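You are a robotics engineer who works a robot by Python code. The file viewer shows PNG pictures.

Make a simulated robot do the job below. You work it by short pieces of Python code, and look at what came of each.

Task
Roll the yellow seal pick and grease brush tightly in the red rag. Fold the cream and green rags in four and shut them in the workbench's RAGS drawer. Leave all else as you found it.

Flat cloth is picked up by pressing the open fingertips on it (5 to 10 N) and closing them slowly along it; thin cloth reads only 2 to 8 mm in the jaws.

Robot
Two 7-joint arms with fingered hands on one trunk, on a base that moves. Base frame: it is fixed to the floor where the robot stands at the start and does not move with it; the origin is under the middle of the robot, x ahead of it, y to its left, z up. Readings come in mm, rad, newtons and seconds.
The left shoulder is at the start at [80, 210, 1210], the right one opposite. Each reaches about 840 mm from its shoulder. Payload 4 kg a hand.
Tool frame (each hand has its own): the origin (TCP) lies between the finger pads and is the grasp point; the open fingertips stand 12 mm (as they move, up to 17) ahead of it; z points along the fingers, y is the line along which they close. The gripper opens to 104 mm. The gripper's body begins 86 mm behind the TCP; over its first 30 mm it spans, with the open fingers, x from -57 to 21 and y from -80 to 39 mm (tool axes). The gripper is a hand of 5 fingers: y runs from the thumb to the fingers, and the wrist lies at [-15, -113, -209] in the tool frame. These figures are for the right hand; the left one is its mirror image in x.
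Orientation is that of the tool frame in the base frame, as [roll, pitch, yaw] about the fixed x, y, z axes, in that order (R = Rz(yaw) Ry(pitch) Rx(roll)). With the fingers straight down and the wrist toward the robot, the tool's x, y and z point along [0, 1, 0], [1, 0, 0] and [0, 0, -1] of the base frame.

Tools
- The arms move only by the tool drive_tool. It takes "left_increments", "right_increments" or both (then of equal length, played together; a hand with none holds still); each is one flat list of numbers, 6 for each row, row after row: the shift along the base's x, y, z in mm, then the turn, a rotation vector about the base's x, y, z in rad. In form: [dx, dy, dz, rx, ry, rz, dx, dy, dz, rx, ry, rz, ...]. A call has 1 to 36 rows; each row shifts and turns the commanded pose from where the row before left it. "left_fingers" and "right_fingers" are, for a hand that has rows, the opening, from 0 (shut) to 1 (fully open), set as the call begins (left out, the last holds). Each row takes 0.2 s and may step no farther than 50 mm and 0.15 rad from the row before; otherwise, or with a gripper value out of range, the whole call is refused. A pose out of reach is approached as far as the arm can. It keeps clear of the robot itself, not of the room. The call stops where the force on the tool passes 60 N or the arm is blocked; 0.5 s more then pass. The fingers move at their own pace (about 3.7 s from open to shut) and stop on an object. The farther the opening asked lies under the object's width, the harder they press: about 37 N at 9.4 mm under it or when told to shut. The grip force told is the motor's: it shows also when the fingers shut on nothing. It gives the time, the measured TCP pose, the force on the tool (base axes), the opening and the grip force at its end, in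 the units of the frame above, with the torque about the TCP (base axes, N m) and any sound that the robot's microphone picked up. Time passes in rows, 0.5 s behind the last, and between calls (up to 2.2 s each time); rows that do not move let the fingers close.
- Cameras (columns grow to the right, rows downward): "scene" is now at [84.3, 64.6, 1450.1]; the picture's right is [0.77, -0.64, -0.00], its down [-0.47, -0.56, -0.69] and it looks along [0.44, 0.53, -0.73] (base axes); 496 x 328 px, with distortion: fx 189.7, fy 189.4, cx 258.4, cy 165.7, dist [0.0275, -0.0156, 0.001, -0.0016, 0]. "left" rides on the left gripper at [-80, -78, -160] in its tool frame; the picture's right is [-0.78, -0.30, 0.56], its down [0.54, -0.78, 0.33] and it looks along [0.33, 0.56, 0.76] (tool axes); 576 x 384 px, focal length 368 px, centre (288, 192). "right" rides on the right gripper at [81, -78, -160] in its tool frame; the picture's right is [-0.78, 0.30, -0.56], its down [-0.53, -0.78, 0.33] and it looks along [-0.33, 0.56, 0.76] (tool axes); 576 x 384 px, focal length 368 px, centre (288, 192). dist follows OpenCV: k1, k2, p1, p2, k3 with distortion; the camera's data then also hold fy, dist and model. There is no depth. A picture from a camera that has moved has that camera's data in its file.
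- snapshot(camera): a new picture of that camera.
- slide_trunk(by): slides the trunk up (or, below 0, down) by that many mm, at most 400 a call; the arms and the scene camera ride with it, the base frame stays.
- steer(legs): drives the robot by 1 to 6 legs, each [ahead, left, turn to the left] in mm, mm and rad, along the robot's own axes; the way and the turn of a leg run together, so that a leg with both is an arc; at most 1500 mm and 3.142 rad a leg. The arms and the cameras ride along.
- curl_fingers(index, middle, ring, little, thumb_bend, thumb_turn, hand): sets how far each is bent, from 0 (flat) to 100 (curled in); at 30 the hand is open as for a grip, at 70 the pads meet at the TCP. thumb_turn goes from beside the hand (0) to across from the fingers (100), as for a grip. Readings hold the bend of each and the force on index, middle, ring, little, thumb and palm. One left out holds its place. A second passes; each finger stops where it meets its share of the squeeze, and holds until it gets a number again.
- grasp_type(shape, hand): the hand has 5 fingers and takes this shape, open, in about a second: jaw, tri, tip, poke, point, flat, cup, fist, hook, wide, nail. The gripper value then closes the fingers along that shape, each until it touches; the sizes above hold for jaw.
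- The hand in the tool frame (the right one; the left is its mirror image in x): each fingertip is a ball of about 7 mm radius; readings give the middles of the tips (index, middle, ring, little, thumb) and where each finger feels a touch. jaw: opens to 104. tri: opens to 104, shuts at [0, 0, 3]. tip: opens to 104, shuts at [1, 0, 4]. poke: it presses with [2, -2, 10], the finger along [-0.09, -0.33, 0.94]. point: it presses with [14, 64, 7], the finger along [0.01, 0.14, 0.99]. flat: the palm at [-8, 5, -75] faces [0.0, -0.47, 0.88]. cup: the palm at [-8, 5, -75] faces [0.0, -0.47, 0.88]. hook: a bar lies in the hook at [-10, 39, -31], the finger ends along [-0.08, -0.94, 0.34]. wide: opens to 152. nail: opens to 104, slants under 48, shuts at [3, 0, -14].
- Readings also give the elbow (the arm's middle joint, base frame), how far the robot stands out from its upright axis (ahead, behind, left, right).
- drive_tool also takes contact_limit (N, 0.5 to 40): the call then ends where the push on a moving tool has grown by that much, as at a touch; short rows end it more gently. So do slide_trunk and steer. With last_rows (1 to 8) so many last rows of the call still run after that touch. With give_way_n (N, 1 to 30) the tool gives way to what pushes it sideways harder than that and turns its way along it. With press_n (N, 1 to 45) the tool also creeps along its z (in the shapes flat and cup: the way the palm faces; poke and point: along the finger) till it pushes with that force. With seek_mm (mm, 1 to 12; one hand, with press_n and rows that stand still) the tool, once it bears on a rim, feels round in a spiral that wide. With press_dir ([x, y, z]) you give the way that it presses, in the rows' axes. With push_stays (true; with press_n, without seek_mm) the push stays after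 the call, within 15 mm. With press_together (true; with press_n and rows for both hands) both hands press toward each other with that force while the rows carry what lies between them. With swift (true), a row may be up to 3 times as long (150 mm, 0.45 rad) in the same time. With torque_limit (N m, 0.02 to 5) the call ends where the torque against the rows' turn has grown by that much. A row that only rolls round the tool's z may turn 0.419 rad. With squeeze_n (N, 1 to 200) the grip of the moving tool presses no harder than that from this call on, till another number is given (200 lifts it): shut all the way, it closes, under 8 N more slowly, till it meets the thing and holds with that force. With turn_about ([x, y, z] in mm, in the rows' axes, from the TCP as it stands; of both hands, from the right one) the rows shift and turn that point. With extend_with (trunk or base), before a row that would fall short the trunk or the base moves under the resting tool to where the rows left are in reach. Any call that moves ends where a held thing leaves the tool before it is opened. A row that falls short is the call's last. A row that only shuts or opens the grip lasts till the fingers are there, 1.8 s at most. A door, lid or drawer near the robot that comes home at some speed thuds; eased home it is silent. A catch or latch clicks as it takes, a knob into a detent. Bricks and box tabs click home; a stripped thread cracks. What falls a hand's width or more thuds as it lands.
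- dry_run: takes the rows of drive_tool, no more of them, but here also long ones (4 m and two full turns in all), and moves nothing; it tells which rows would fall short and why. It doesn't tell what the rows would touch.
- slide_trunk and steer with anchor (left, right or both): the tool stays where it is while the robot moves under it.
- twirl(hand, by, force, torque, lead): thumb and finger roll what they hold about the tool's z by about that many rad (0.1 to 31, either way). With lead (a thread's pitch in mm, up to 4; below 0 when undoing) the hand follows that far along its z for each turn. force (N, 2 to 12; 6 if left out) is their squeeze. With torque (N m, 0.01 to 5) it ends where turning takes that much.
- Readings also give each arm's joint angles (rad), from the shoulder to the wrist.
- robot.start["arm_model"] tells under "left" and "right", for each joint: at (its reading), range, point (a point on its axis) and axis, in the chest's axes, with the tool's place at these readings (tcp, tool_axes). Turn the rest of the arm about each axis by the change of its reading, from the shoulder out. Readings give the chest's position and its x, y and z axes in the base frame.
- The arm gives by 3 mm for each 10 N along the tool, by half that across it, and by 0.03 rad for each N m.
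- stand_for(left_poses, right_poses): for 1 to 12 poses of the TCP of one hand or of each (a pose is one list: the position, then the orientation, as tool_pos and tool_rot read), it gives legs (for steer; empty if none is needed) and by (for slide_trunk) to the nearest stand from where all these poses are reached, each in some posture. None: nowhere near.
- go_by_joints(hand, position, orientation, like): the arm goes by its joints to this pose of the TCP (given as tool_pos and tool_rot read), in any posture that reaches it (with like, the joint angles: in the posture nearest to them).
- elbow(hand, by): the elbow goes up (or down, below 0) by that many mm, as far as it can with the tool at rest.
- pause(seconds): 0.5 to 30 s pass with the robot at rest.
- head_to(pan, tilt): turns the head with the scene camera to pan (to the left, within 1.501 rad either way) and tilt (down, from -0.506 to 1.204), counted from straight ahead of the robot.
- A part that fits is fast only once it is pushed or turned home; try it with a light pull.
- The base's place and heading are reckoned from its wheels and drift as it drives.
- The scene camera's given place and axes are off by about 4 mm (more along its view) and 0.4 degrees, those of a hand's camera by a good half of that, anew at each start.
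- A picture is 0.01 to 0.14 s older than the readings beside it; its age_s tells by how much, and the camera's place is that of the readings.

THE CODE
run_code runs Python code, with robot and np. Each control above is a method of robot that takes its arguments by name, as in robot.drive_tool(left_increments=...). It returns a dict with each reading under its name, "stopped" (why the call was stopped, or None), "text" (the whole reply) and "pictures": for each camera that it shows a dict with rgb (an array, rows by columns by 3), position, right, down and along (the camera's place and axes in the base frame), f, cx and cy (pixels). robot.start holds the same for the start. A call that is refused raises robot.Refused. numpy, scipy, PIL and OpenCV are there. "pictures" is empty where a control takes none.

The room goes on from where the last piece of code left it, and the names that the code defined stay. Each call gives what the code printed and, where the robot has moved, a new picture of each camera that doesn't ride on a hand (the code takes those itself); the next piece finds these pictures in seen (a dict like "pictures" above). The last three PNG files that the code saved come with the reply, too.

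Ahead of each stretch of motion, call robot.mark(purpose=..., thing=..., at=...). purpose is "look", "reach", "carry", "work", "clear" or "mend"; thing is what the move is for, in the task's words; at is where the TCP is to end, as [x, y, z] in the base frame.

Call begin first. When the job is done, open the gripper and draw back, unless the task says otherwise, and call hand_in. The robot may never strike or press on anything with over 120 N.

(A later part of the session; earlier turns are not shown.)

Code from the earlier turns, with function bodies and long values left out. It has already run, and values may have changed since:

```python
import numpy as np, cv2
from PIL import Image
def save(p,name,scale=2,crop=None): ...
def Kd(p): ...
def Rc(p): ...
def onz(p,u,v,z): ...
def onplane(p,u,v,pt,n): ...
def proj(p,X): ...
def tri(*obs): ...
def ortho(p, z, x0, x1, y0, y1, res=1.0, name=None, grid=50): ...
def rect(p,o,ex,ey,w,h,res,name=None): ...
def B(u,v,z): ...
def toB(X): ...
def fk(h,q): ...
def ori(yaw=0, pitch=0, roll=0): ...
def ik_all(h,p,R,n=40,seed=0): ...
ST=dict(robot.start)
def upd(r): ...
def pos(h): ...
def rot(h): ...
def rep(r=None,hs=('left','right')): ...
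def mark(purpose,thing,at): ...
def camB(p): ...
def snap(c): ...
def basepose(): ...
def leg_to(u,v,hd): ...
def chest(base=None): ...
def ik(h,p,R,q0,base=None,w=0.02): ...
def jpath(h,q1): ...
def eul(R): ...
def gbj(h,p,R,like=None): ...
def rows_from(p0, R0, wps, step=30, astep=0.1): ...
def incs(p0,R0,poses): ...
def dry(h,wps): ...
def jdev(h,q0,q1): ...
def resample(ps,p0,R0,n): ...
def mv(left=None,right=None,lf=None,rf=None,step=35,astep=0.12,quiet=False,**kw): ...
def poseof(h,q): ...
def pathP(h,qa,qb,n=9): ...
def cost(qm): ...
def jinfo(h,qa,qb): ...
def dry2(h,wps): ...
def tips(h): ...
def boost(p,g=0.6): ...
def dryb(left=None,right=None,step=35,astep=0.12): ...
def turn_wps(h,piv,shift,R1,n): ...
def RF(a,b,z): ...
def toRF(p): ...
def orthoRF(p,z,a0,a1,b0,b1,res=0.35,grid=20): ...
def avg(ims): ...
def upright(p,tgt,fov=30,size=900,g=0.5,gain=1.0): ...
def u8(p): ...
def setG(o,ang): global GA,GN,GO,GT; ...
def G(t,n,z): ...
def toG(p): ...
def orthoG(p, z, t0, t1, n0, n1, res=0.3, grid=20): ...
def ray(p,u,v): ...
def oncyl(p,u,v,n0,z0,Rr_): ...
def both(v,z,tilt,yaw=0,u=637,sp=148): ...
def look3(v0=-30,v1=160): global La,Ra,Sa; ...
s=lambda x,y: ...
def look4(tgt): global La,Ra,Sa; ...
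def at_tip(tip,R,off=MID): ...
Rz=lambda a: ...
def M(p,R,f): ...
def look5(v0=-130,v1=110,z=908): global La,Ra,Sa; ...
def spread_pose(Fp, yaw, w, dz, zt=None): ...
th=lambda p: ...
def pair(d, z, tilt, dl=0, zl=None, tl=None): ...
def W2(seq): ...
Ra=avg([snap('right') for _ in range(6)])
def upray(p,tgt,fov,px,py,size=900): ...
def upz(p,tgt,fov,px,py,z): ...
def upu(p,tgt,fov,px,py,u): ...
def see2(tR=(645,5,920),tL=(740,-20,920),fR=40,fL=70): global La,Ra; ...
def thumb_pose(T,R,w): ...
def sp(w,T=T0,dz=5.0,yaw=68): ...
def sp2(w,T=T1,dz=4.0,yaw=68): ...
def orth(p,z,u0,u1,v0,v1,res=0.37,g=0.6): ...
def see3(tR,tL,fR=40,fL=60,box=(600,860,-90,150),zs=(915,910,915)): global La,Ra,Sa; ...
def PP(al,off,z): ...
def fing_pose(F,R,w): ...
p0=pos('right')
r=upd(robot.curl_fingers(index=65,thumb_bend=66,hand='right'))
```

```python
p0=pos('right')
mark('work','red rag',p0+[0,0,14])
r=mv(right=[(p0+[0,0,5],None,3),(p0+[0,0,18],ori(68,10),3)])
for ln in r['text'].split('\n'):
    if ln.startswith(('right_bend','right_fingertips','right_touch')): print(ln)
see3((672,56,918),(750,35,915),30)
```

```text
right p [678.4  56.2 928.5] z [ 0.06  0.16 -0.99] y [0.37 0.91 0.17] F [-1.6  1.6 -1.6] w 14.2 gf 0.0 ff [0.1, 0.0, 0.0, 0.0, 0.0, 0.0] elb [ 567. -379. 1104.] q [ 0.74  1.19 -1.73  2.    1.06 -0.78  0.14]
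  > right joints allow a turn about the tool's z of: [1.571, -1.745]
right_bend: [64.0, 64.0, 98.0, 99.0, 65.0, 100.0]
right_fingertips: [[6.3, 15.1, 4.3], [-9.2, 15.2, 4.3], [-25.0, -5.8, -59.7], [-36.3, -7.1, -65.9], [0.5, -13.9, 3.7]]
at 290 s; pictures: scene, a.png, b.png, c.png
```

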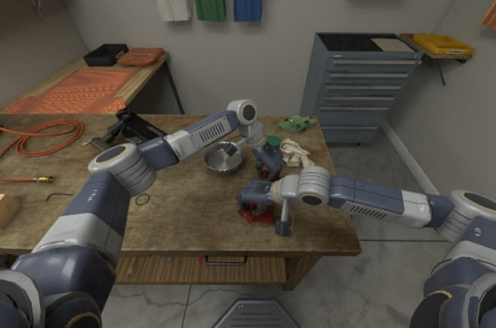

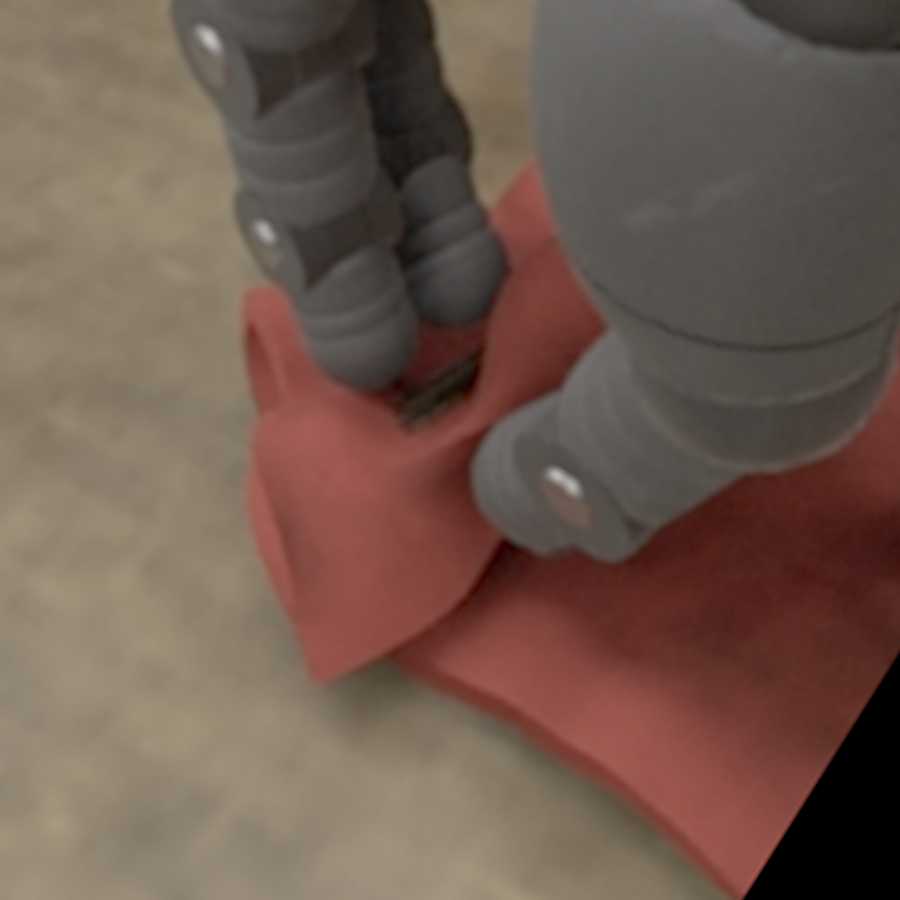

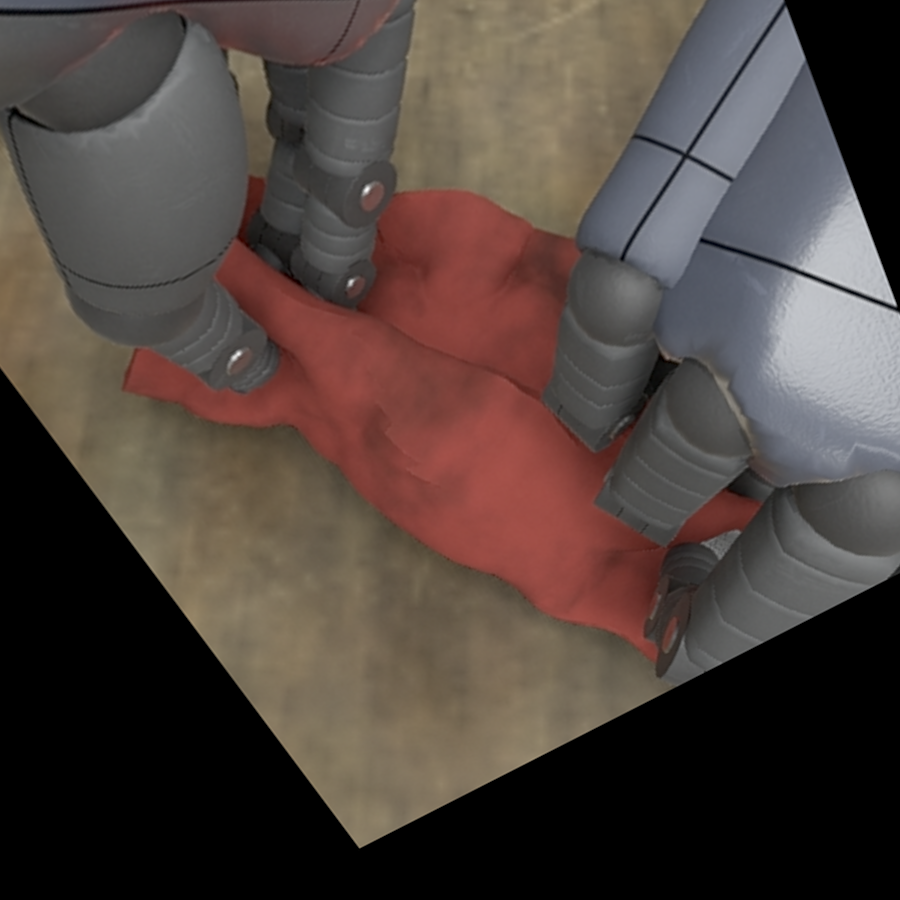

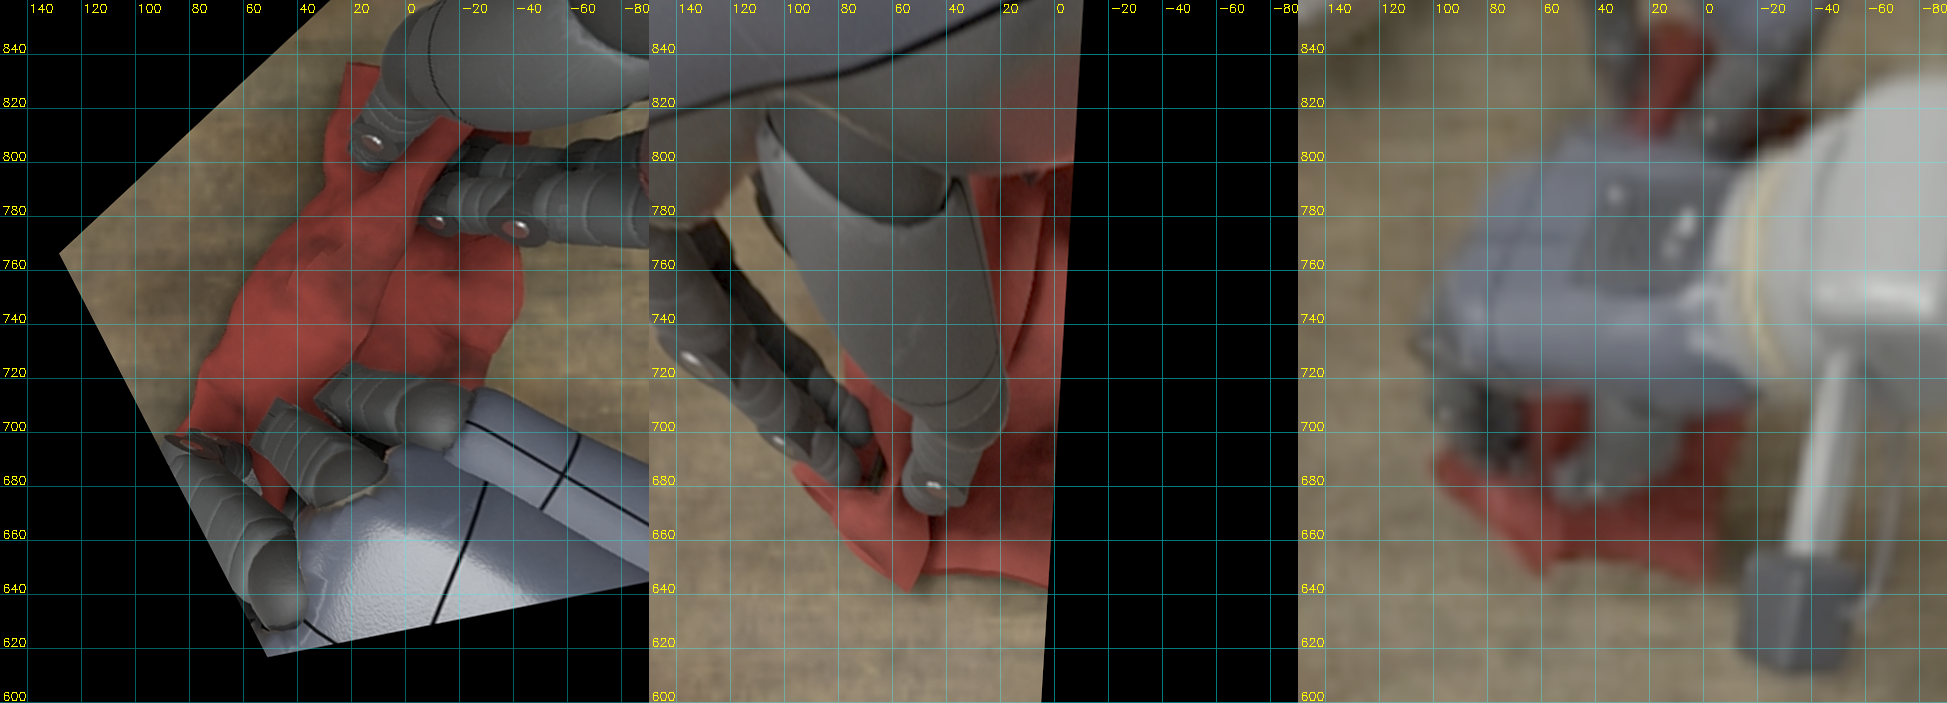

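```python
Ra=avg([snap('right') for _ in range(16)])
Image.fromarray(upright(Ra,(680,64,914),12,900,0.4,1.5)).save('a.png')
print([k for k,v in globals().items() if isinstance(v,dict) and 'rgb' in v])
import os
print(sorted(os.listdir('.')))
print(tips('right'))
```

```text
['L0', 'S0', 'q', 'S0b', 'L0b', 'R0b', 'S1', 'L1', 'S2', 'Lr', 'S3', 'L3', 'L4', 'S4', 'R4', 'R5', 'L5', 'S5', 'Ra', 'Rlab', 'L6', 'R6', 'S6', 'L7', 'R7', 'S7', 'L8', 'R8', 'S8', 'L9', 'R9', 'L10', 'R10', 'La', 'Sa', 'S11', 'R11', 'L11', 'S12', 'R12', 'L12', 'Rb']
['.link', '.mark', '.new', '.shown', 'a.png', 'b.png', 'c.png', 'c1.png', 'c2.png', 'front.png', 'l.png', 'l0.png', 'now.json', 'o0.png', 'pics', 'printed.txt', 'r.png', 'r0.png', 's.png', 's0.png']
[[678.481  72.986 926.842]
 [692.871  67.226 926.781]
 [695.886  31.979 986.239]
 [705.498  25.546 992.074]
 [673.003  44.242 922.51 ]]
at 290 s; pictures: a.png
```

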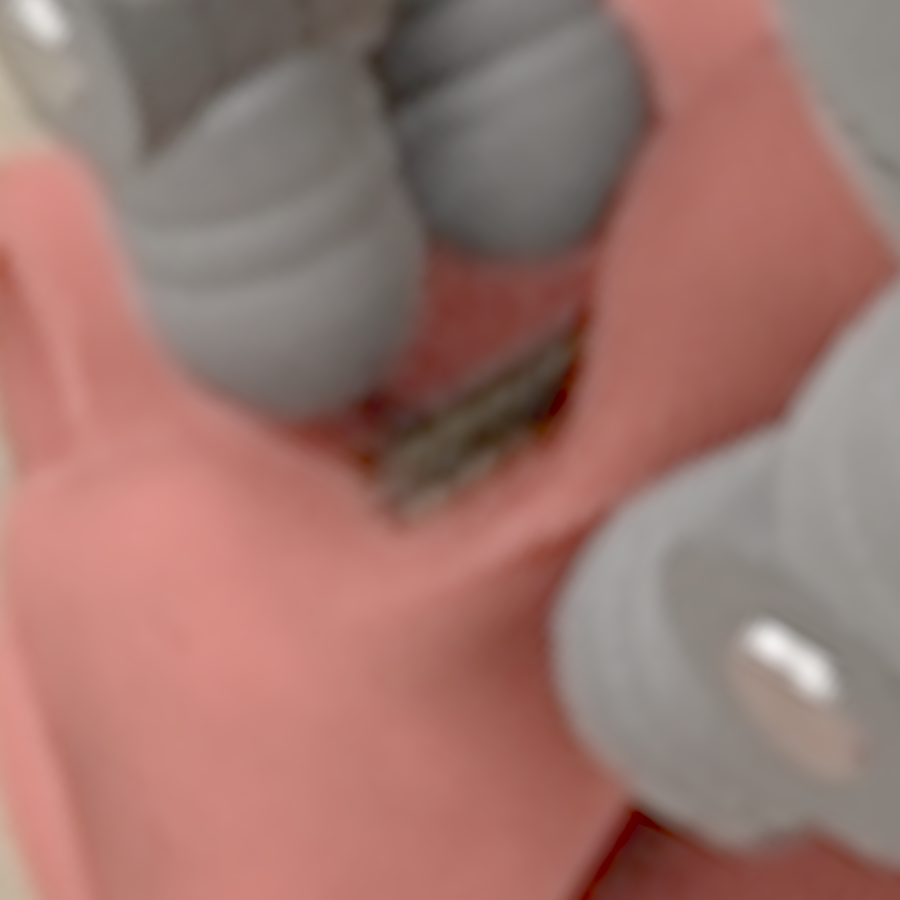

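```python
names=['L1','Lr','L3','L4','R4','R5','L5','L6','R6','L7','R7','L8','R8','L9','R9','R10']
ims=[]
for nme in names:
    p=globals()[nme]; im=Image.fromarray(u8(p)['rgb'] if isinstance(u8(p),dict) else u8(p)).resize((480,320)); 
    from PIL import ImageDraw
    ImageDraw.Draw(im).text((5,5),nme,fill=(255,255,0)); ims.append(np.array(im))
Image.fromarray(np.vstack([np.hstack(ims[i:i+4]) for i in range(0,16,4)])).save('c.png')
print(os.listdir('pics')[:10],len(os.listdir('pics')))
```

```text
['645_scene.json', '784_left.json', '1113_right.json', '001_scene.png', '371_right.json', '1095_right.json', '576_scene.json', '221_right.png', '909_right.json', '627_left.png'] 1850
at 290 s; pictures: c.png
```

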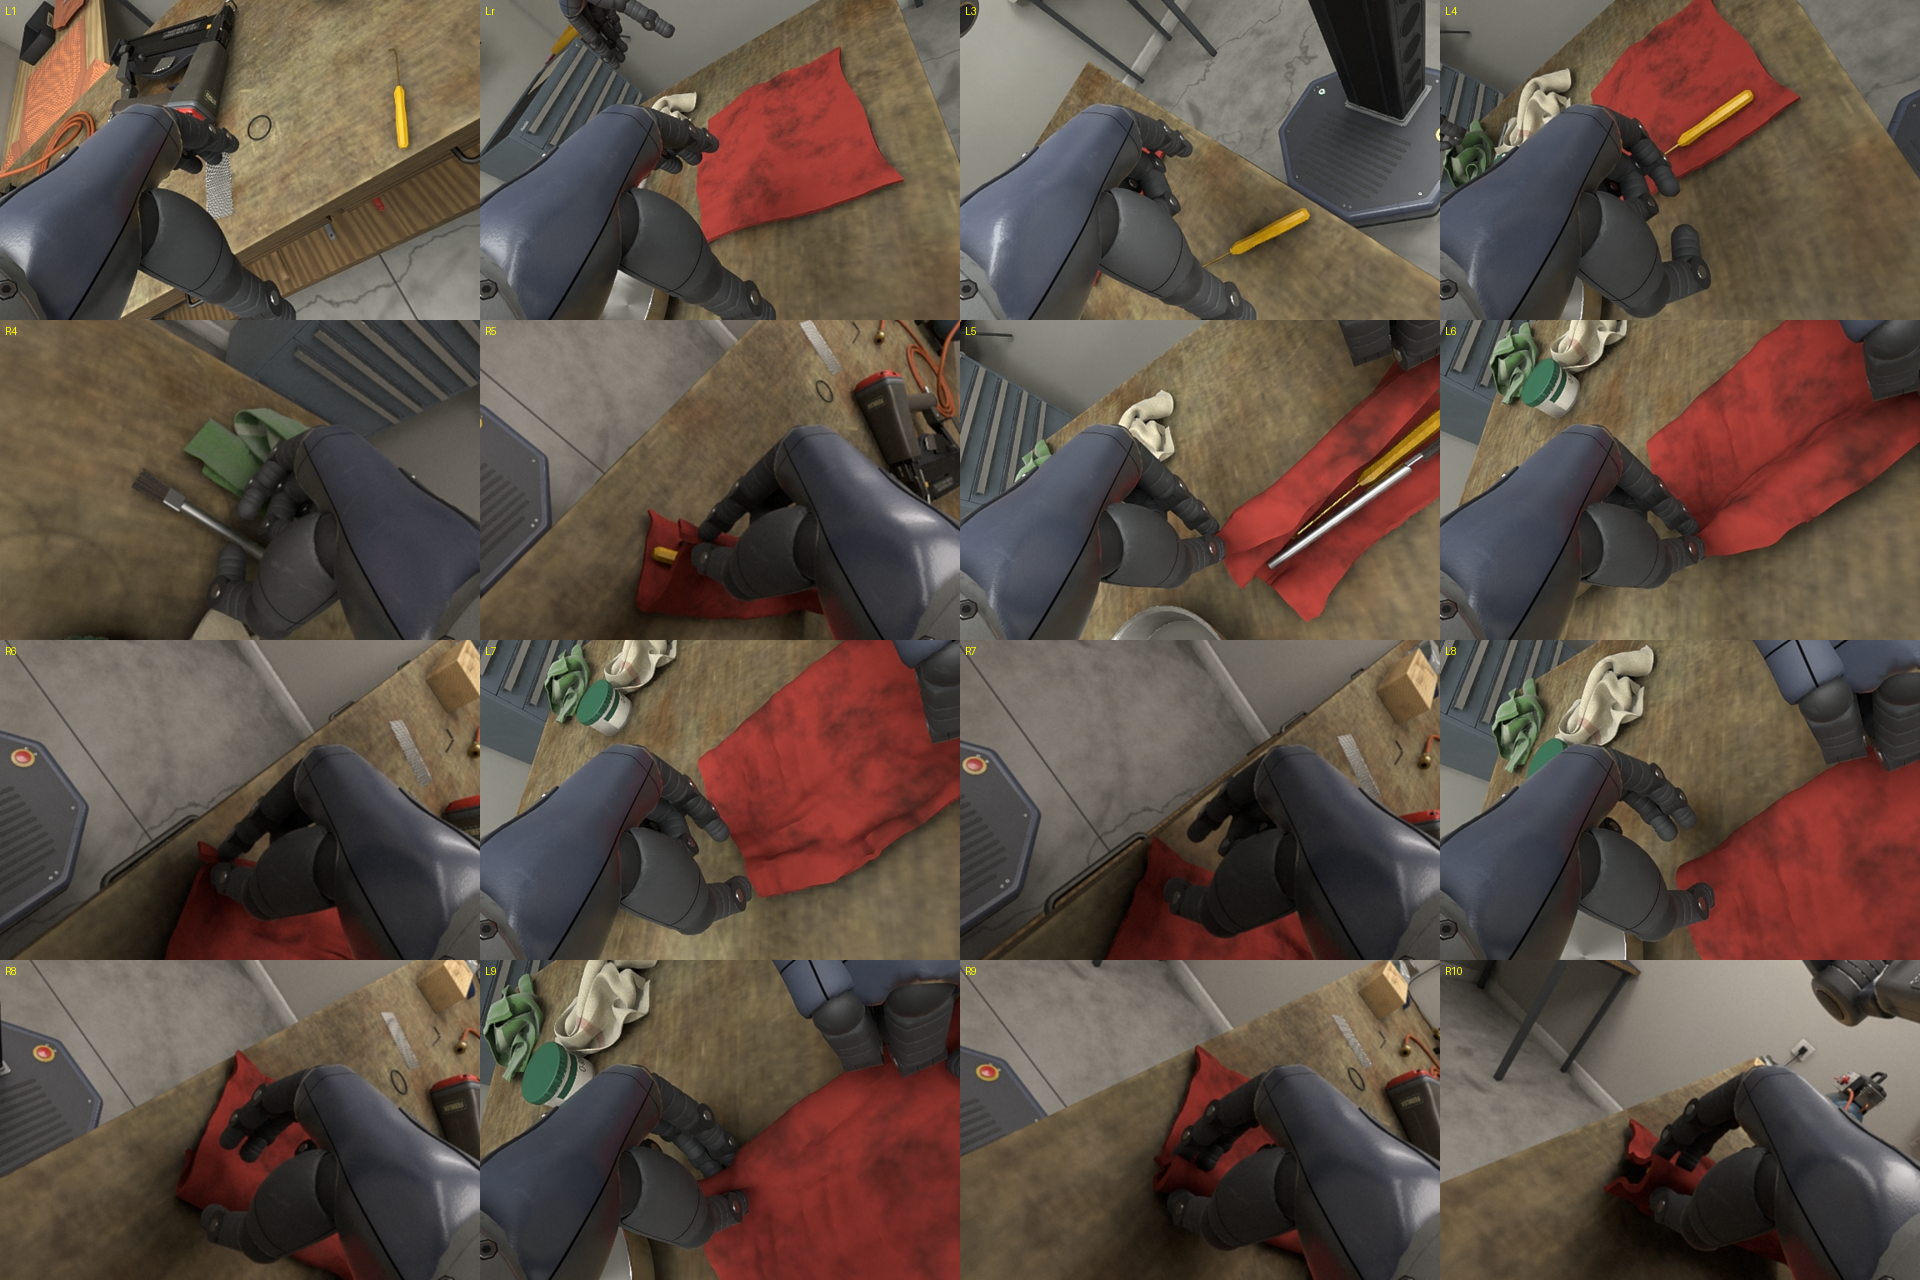

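```python
a2=np.array([np.cos(np.radians(-21)),np.sin(np.radians(-21)),0]);n2=np.array([-a2[1],a2[0],0])
C0=np.array([678.7,56.2,0]);C1=C0+31*a2
wr=[(pos('right')+[0,0,2],ori(68,6),2),(C0+6*a2+[0,0,938],ori(68,2),2),(C1-1*n2+[0,0,938],ori(69,0),3)]
dry('right',wr+[(C1+[0,0,916],ori(69,0),3)])
mark('reach','red rag',C1+[0,0,917])
r=mv(right=wr,rf=25/104)
print(ST['right_shape'],tips('right'))
see3((690,50,912),(745,35,915),40)
```

```text
10 every row is in reach
right fingertips at the last pose, as now bent (base frame): [[630.0, 325.0, 912.0], [645.0, 327.0, 912.0], [661.0, 306.0, 976.0], [672.0, 306.0, 982.0], [637.0, 297.0, 913.0]]
right p [706.8  43.5 938.1] z [ 0.01 -0.   -1.  ] y [0.36 0.93 0.  ] F [-1.3  2.9  1. ] w 25.2 gf 0.0 ff [0.0, 0.0, 0.0, 0.0, 0.0, 0.1] elb [ 602. -359. 1142.] q [ 0.61  1.33 -1.64  1.86  1.28 -0.93  0.06]
  > right joints allow a turn about the tool's z of: [2.618, -1.047]
tri [[706.062  63.611 934.491]
 [721.21   58.712 934.471]
 [727.34   27.825 994.413]
 [736.834  23.888 999.764]
 [699.688  24.313 934.768]]
at 292 s; pictures: scene, a.png, b.png, c.png
```

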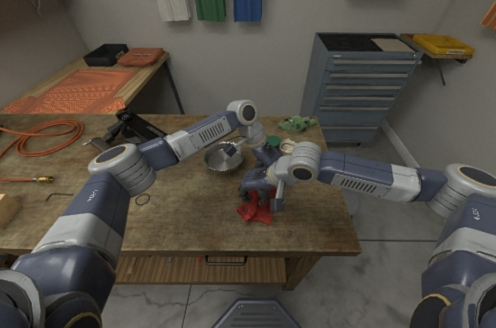

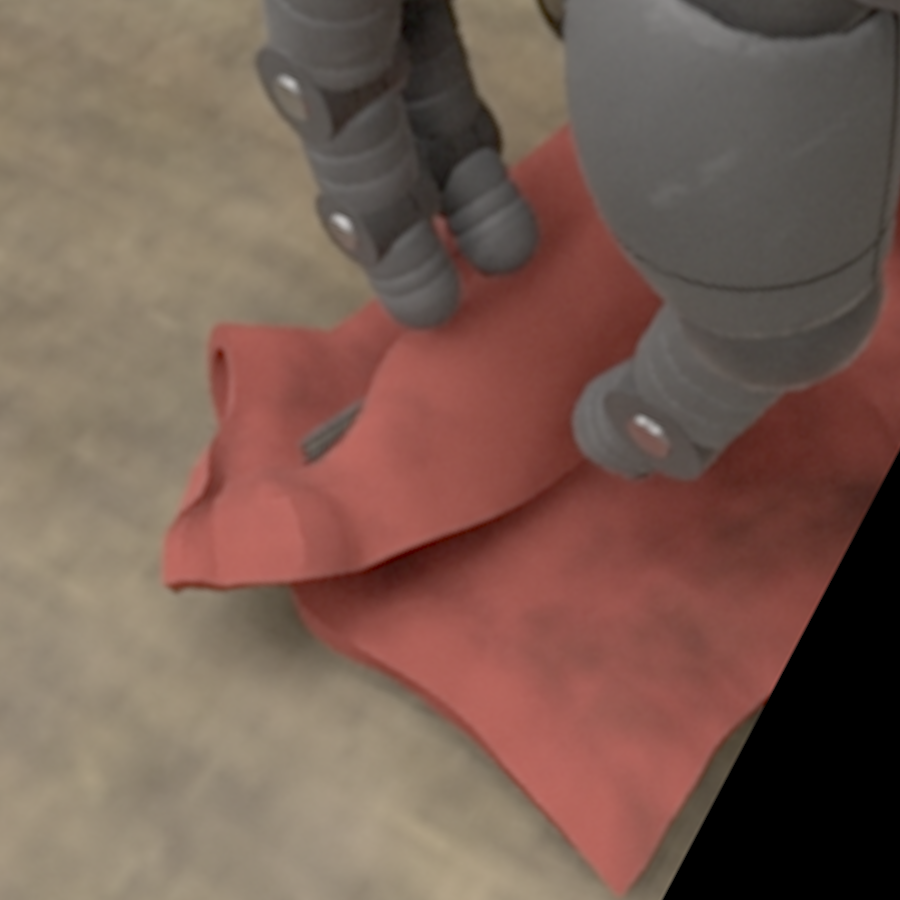

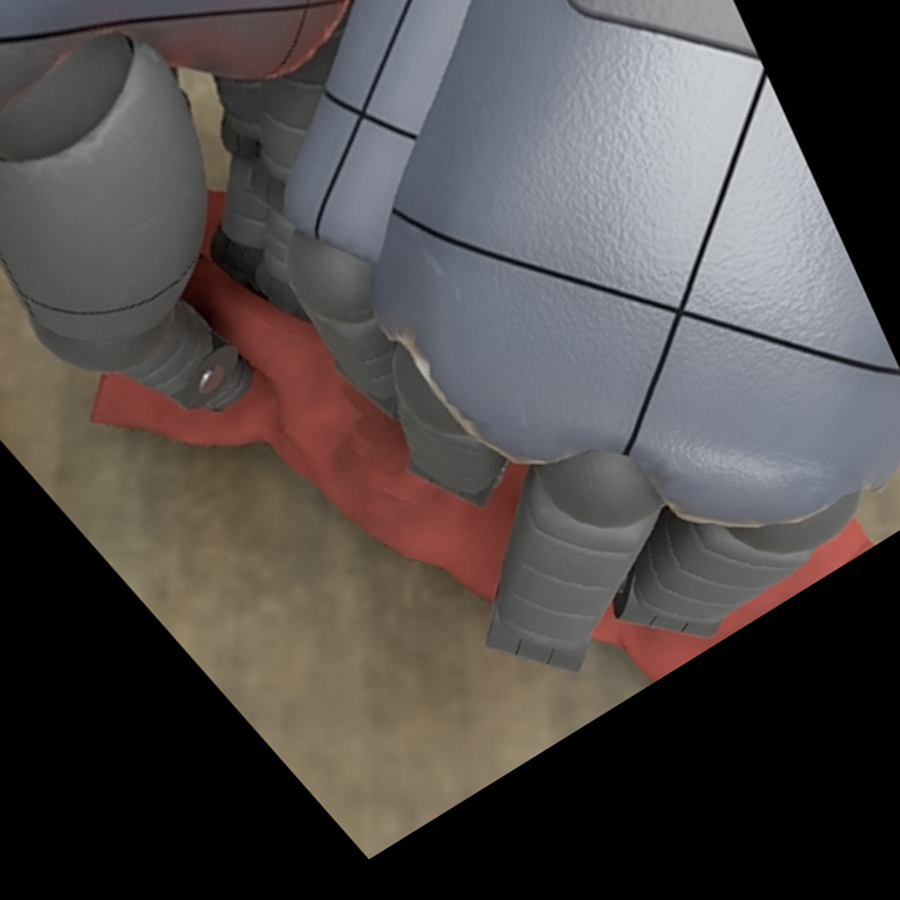

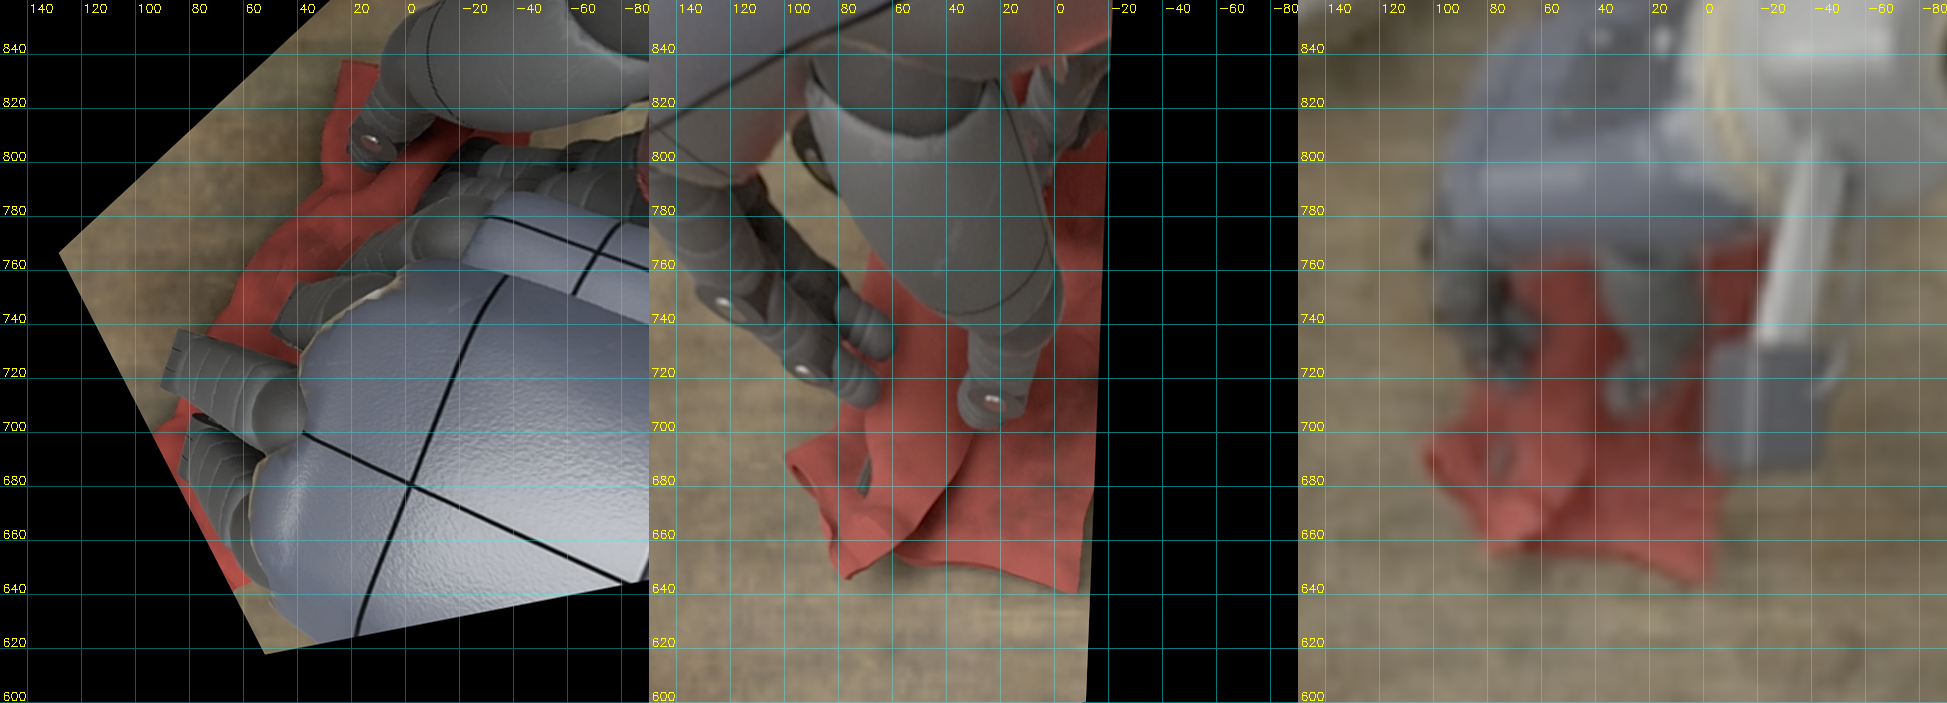

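```python
Rt=ori(69,13);Rq=ori(69,1.5)
def TP(off,z): return C1+off*n2+[0,0,z]
wr=[(thumb_pose(TP(-12,929),Rt,22),Rt,2),(thumb_pose(TP(-16,920),Rt,21),Rt,2),(thumb_pose(TP(-18.5,912.8),Rt,21),Rt,3),(thumb_pose(TP(-18.5,912),Rq,21),Rq,4),(None,None,2)]
dry('right',wr)
r=mv(right=wr,rf=21/104)
print(tips('right'));print(ST['right_fingertips'])
see3((695,48,912),(745,35,915),34)
```

```text
13 every row is in reach
right fingertips at the last pose, as now bent (base frame): [[628.0, 331.0, 912.0], [644.0, 332.0, 912.0], [662.0, 305.0, 971.0], [673.0, 304.0, 976.0], [637.0, 291.0, 912.0]]
right p [708.4  46.7 918.1] z [ 0.    0.03 -1.  ] y [0.36 0.93 0.03] F [1.  1.7 5.9] w 19.6 gf 0.2 ff [0.0, 0.0, 0.0, 0.0, 0.0, 0.1] elb [ 595. -360. 1123.] q [ 0.63  1.26 -1.67  1.84  1.23 -0.88  0.04]
  > right joints allow a turn about the tool's z of: [2.618, -1.047]
[[706.267  66.16  915.011]
 [722.53   58.054 914.031]
 [728.965  28.427 973.447]
 [738.458  24.056 977.856]
 [701.761  29.399 914.413]]
[[9.0, 17.3, 3.7], [-9.1, 15.6, 4.5], [-25.4, -7.8, -55.8], [-35.8, -8.3, -60.3], [-0.1, -18.6, 3.1]]
at 295 s; pictures: scene, a.png, b.png, c.png
```

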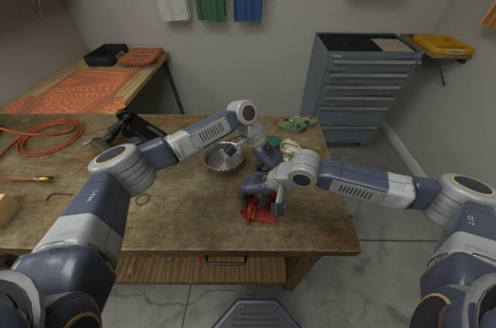

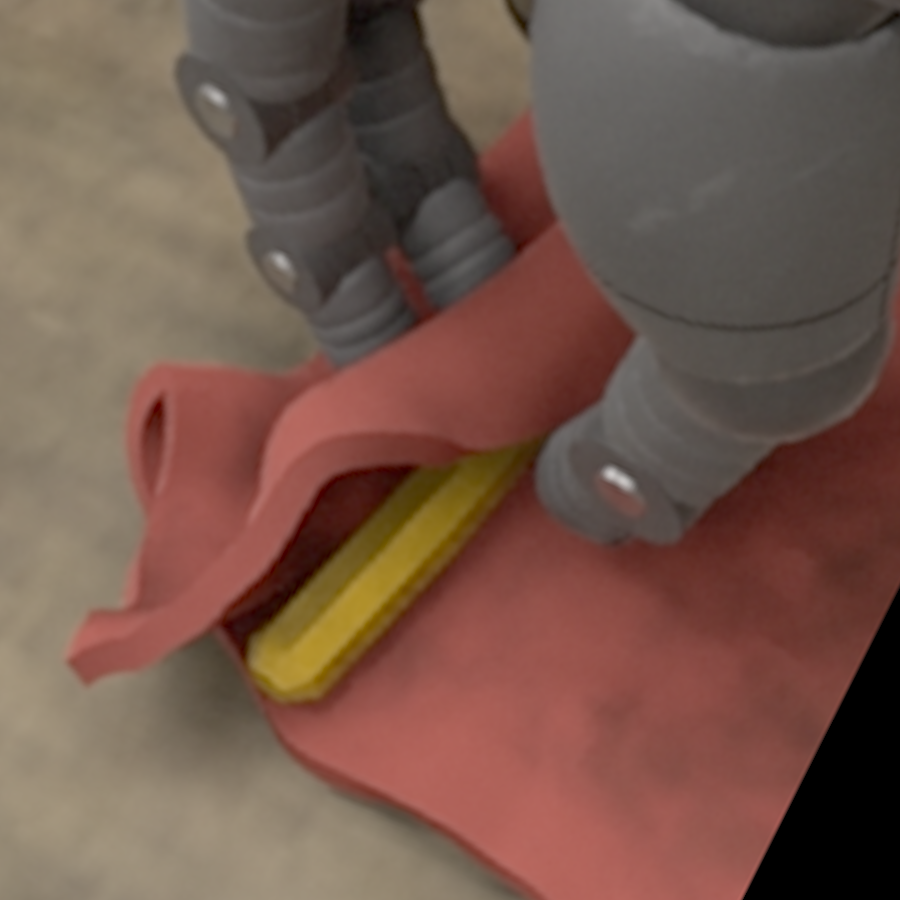

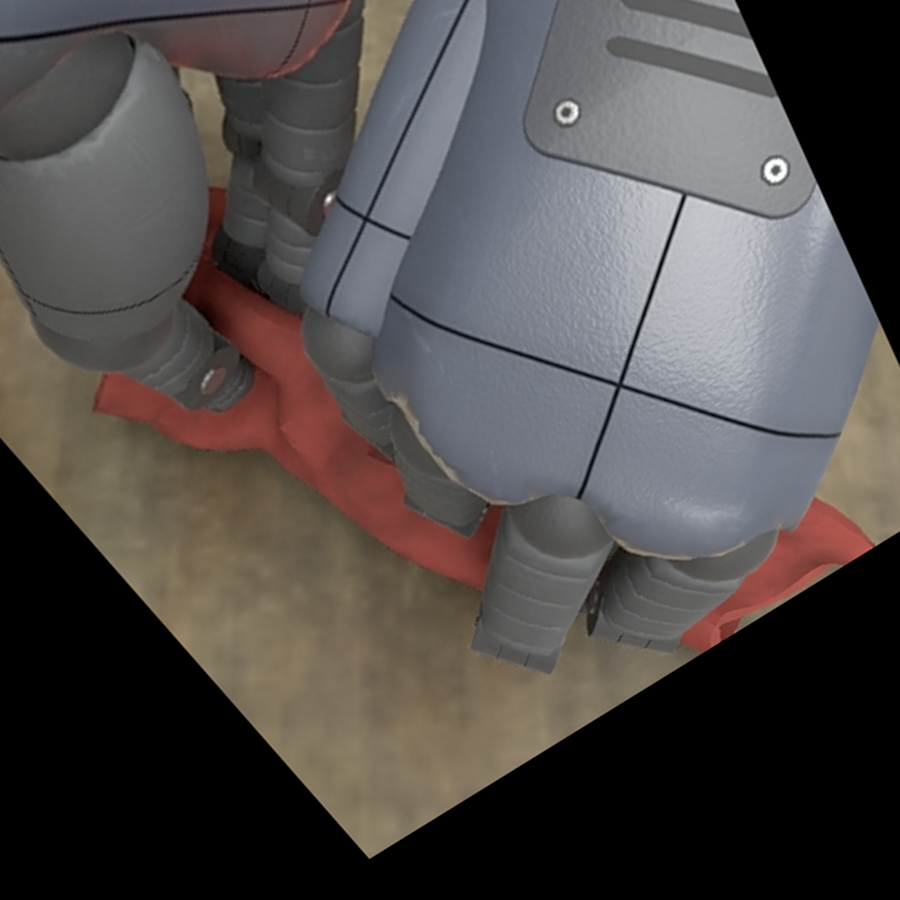

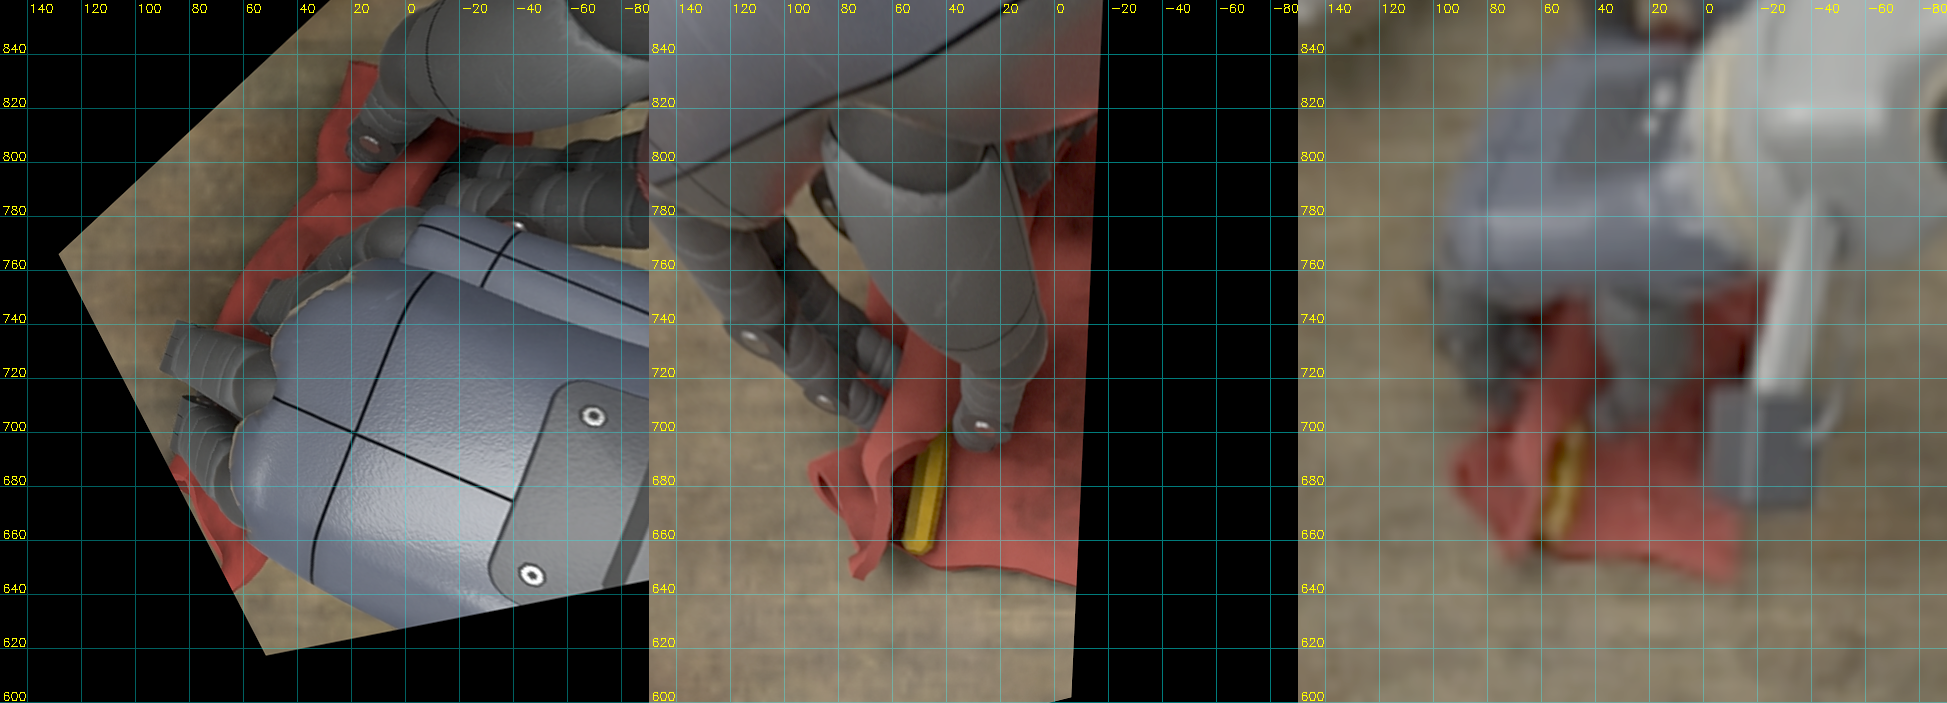

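```python
T=tips('right')[4].copy()
Rn=ori(73,5)
mark('mend','yellow seal pick',thumb_pose(T+[-0.5,-1,-2],Rn,14))
r=mv(right=[(thumb_pose(T+[-0.5,-1.2,-2.2],Rn,21),Rn,2),(None,None,1)],press_n=6)
print(tips('right'))
p0=pos('right')
r=mv(right=[(p0-np.array([0.29,0.96,0])*3.5,None,2),(None,None,3)],rf=0,squeeze_n=7)
for ln in r['text'].split('\n'):
    if ln.startswith(('right_bend','right_fingertips','right_touch')): print(ln)
print(tips('right'))
see3((695,48,912),(745,35,915),34)
```

```text
right p [706.8  44.7 917.3] z [ 0.03  0.08 -1.  ] y [0.3  0.95 0.09] F [2.3 0.1 7.4] w 19.2 gf 0.1 ff [0.0, 0.1, 0.0, 0.0, 0.0, 0.1] elb [ 583. -369. 1115.] q [ 0.68  1.24 -1.68  1.84  1.29 -0.83 -0.12]
  > right joints allow a turn about the tool's z of: [2.793, -1.047]
[[703.576  64.598 915.389]
 [720.781  58.283 914.598]
 [727.091  25.288 972.355]
 [736.74   21.367 976.848]
 [701.516  27.236 912.622]]
right p [705.6  41.9 917.2] z [ 0.03  0.08 -1.  ] y [0.29 0.95 0.09] F [2.5 2.  6.6] w 9.4 gf 7.2 ff [0.0, 0.0, 0.0, 0.1, 6.1, 0.0] elb [ 580. -372. 1115.] q [ 0.69  1.24 -1.69  1.85  1.3  -0.83 -0.13]
  > right joints allow a turn about the tool's z of: [2.793, -1.047]
right_bend: [62.0, 64.0, 99.0, 100.0, 68.0, 100.0]
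right_fingertips: [[8.5, 16.3, 3.7], [-8.0, 13.9, 4.2], [-25.4, -7.3, -62.3], [-36.9, -6.8, -67.4], [-1.3, -11.9, 2.9]]
right_touch: [-, -, -, -, [0.5, -6.7, 5.7]]
[[702.392  60.177 914.882]
 [717.469  53.071 914.228]
 [726.013  22.383 978.724]
 [737.006  19.059 983.882]
 [703.462  30.374 913.297]]
at 298 s; pictures: scene, a.png, b.png, c.png
```

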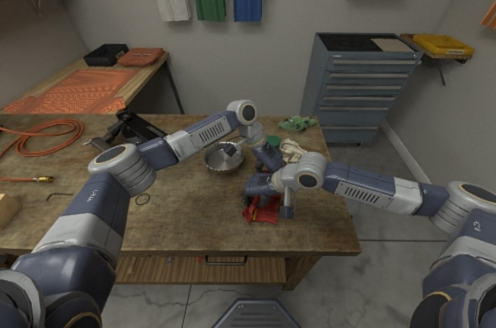

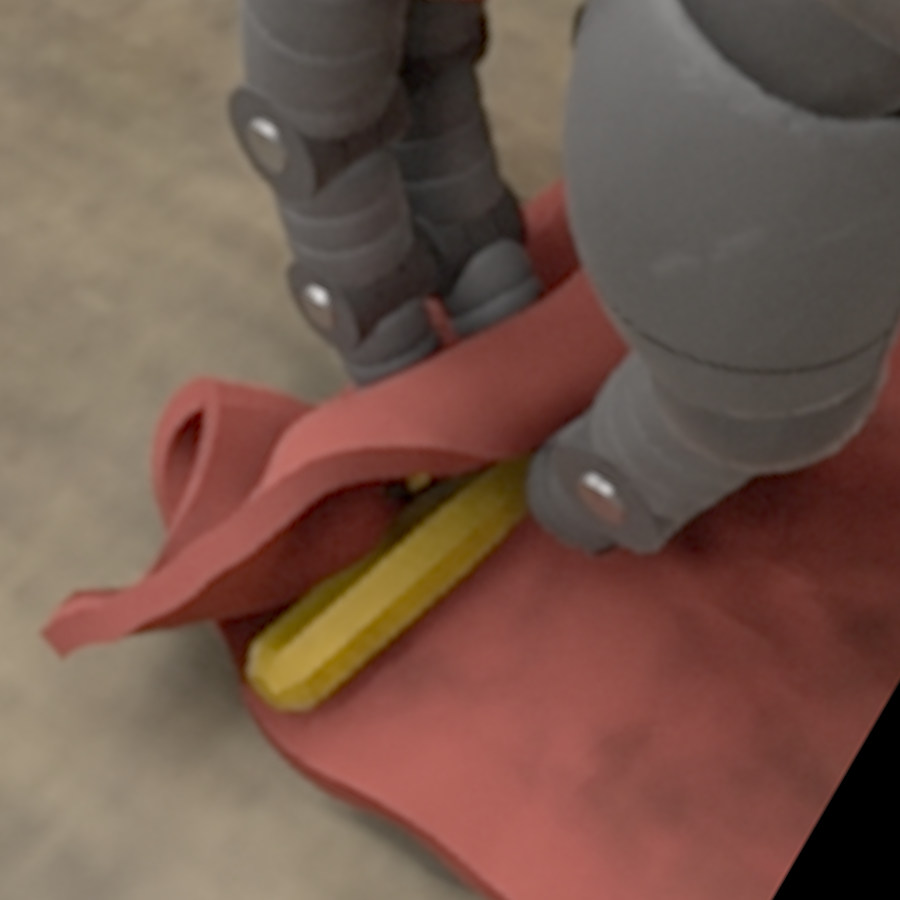

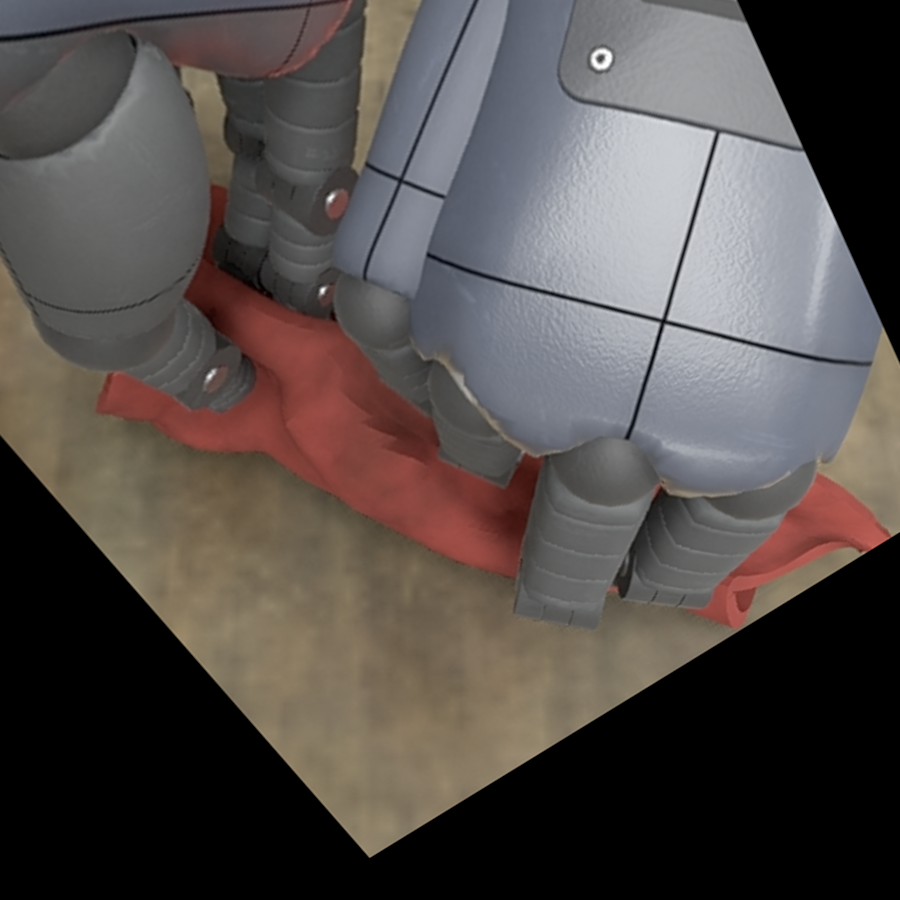

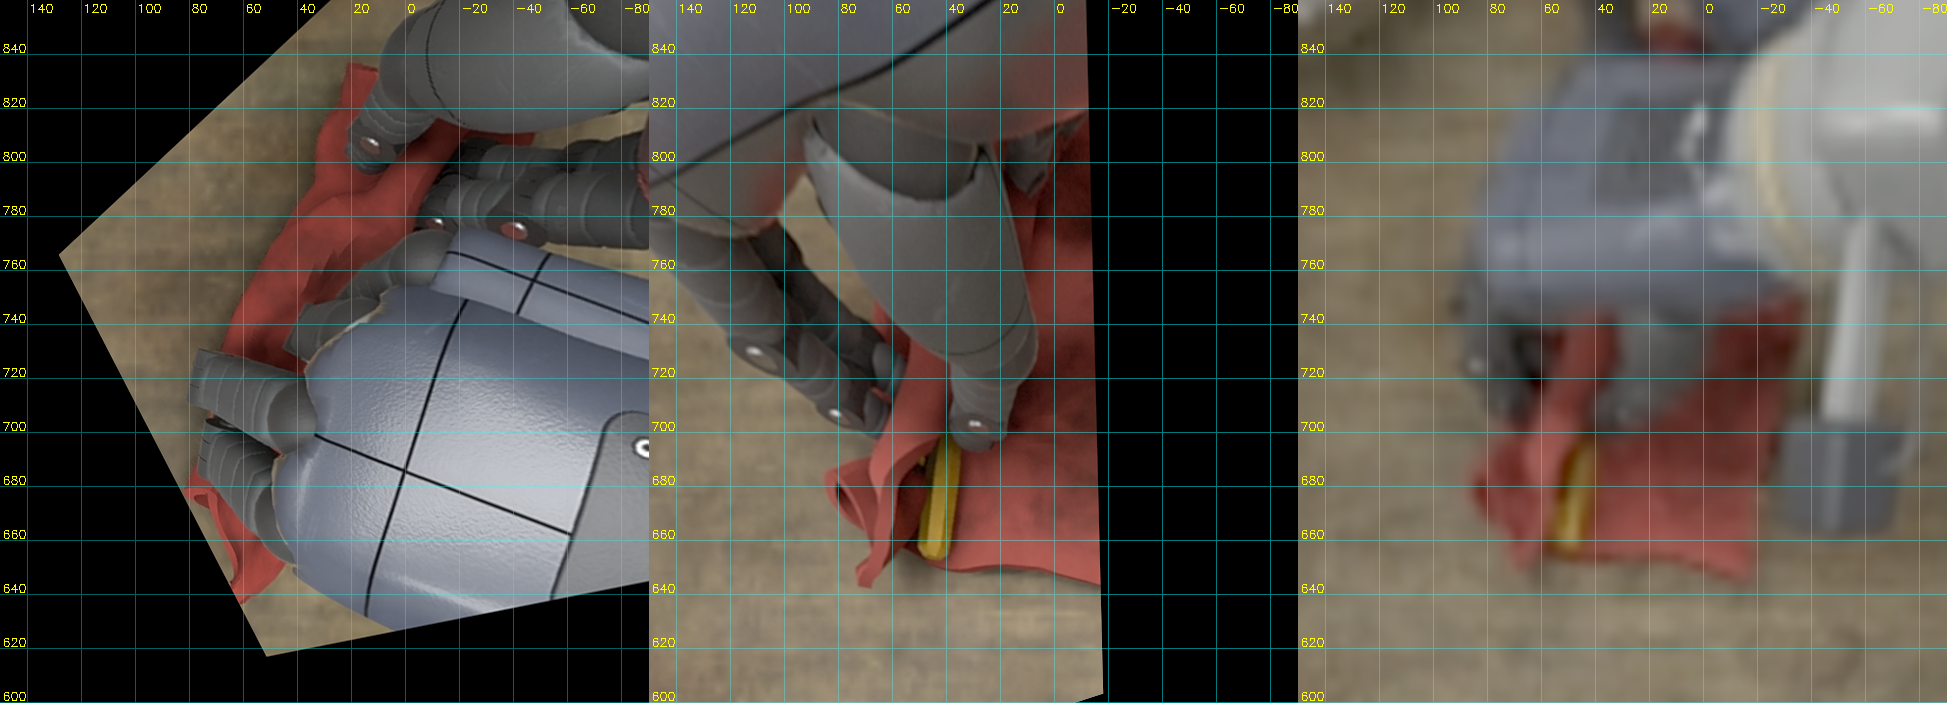

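```python
n13=np.array([0.225,0.974,0]);a13=np.array([0.974,-0.225,0])
p0=pos('right');pl=pos('left')
wr=[(p0+[0,0,9]+4*n13,None,3),(p0+[0,0,10]+50*n13+3*a13,ori(74,5),6)]
wl=[(pl+4*n13,None,3),(pl+50*n13+[-3,0,-2],ori(-112,-8),6)]
dryb(left=wl,right=wr)
mark('carry','yellow seal pick',wr[-1][0])
r=mv(left=wl,right=wr)
for ln in r['text'].split('\n'):
    if ln.startswith(('right_bend','right_fingertips','right_touch')): print(ln)
print(tips('right'))
see3((705,85,912),(755,75,915),44)
```

```text
9 ['every row is in reach']
left p [802.2  57.8 935.2] z [ 0.05  0.13 -0.99] y [-0.37 -0.92 -0.14] F [ 2.3 -1.   2.6] w 0.0 gf 9.5 ff [0.1, 0.1, 0.0, 0.1, 0.0, 0.0] elb [ 643.  351. 1131.] q [ 0.31  1.31 -1.36  1.12  1.71 -1.45 -1.19]
right p [717.6  89.8 925.3] z [ 0.02  0.08 -1.  ] y [0.27 0.96 0.08] F [-2.6  1.5  0.3] w 6.4 gf 6.7 ff [0.0, 0.0, 0.0, 0.0, 1.1, 0.0] elb [ 616. -330. 1122.] q [ 0.5   1.26 -1.63  1.73  1.3  -0.84 -0.07]
  > left joints allow a turn about the tool's z of: [1.745, -1.745]
  > right joints allow a turn about the tool's z of: [2.618, -1.047]
right_bend: [62.0, 65.0, 100.0, 100.0, 69.0, 100.0]
right_fingertips: [[8.8, 15.6, 4.8], [-9.3, 11.8, 4.5], [-24.7, -5.4, -64.2], [-35.8, -6.0, -69.3], [0.7, -10.4, 2.7]]
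right_touch: [-, -, -, -, [0.9, -9.0, 9.7]]
[[713.476 107.556 921.771]
 [729.851  98.954 921.765]
 [738.486  72.94  988.857]
 [748.891  68.943 993.892]
 [714.158  80.251 921.772]]
at 303 s; pictures: scene, a.png, b.png, c.png
```

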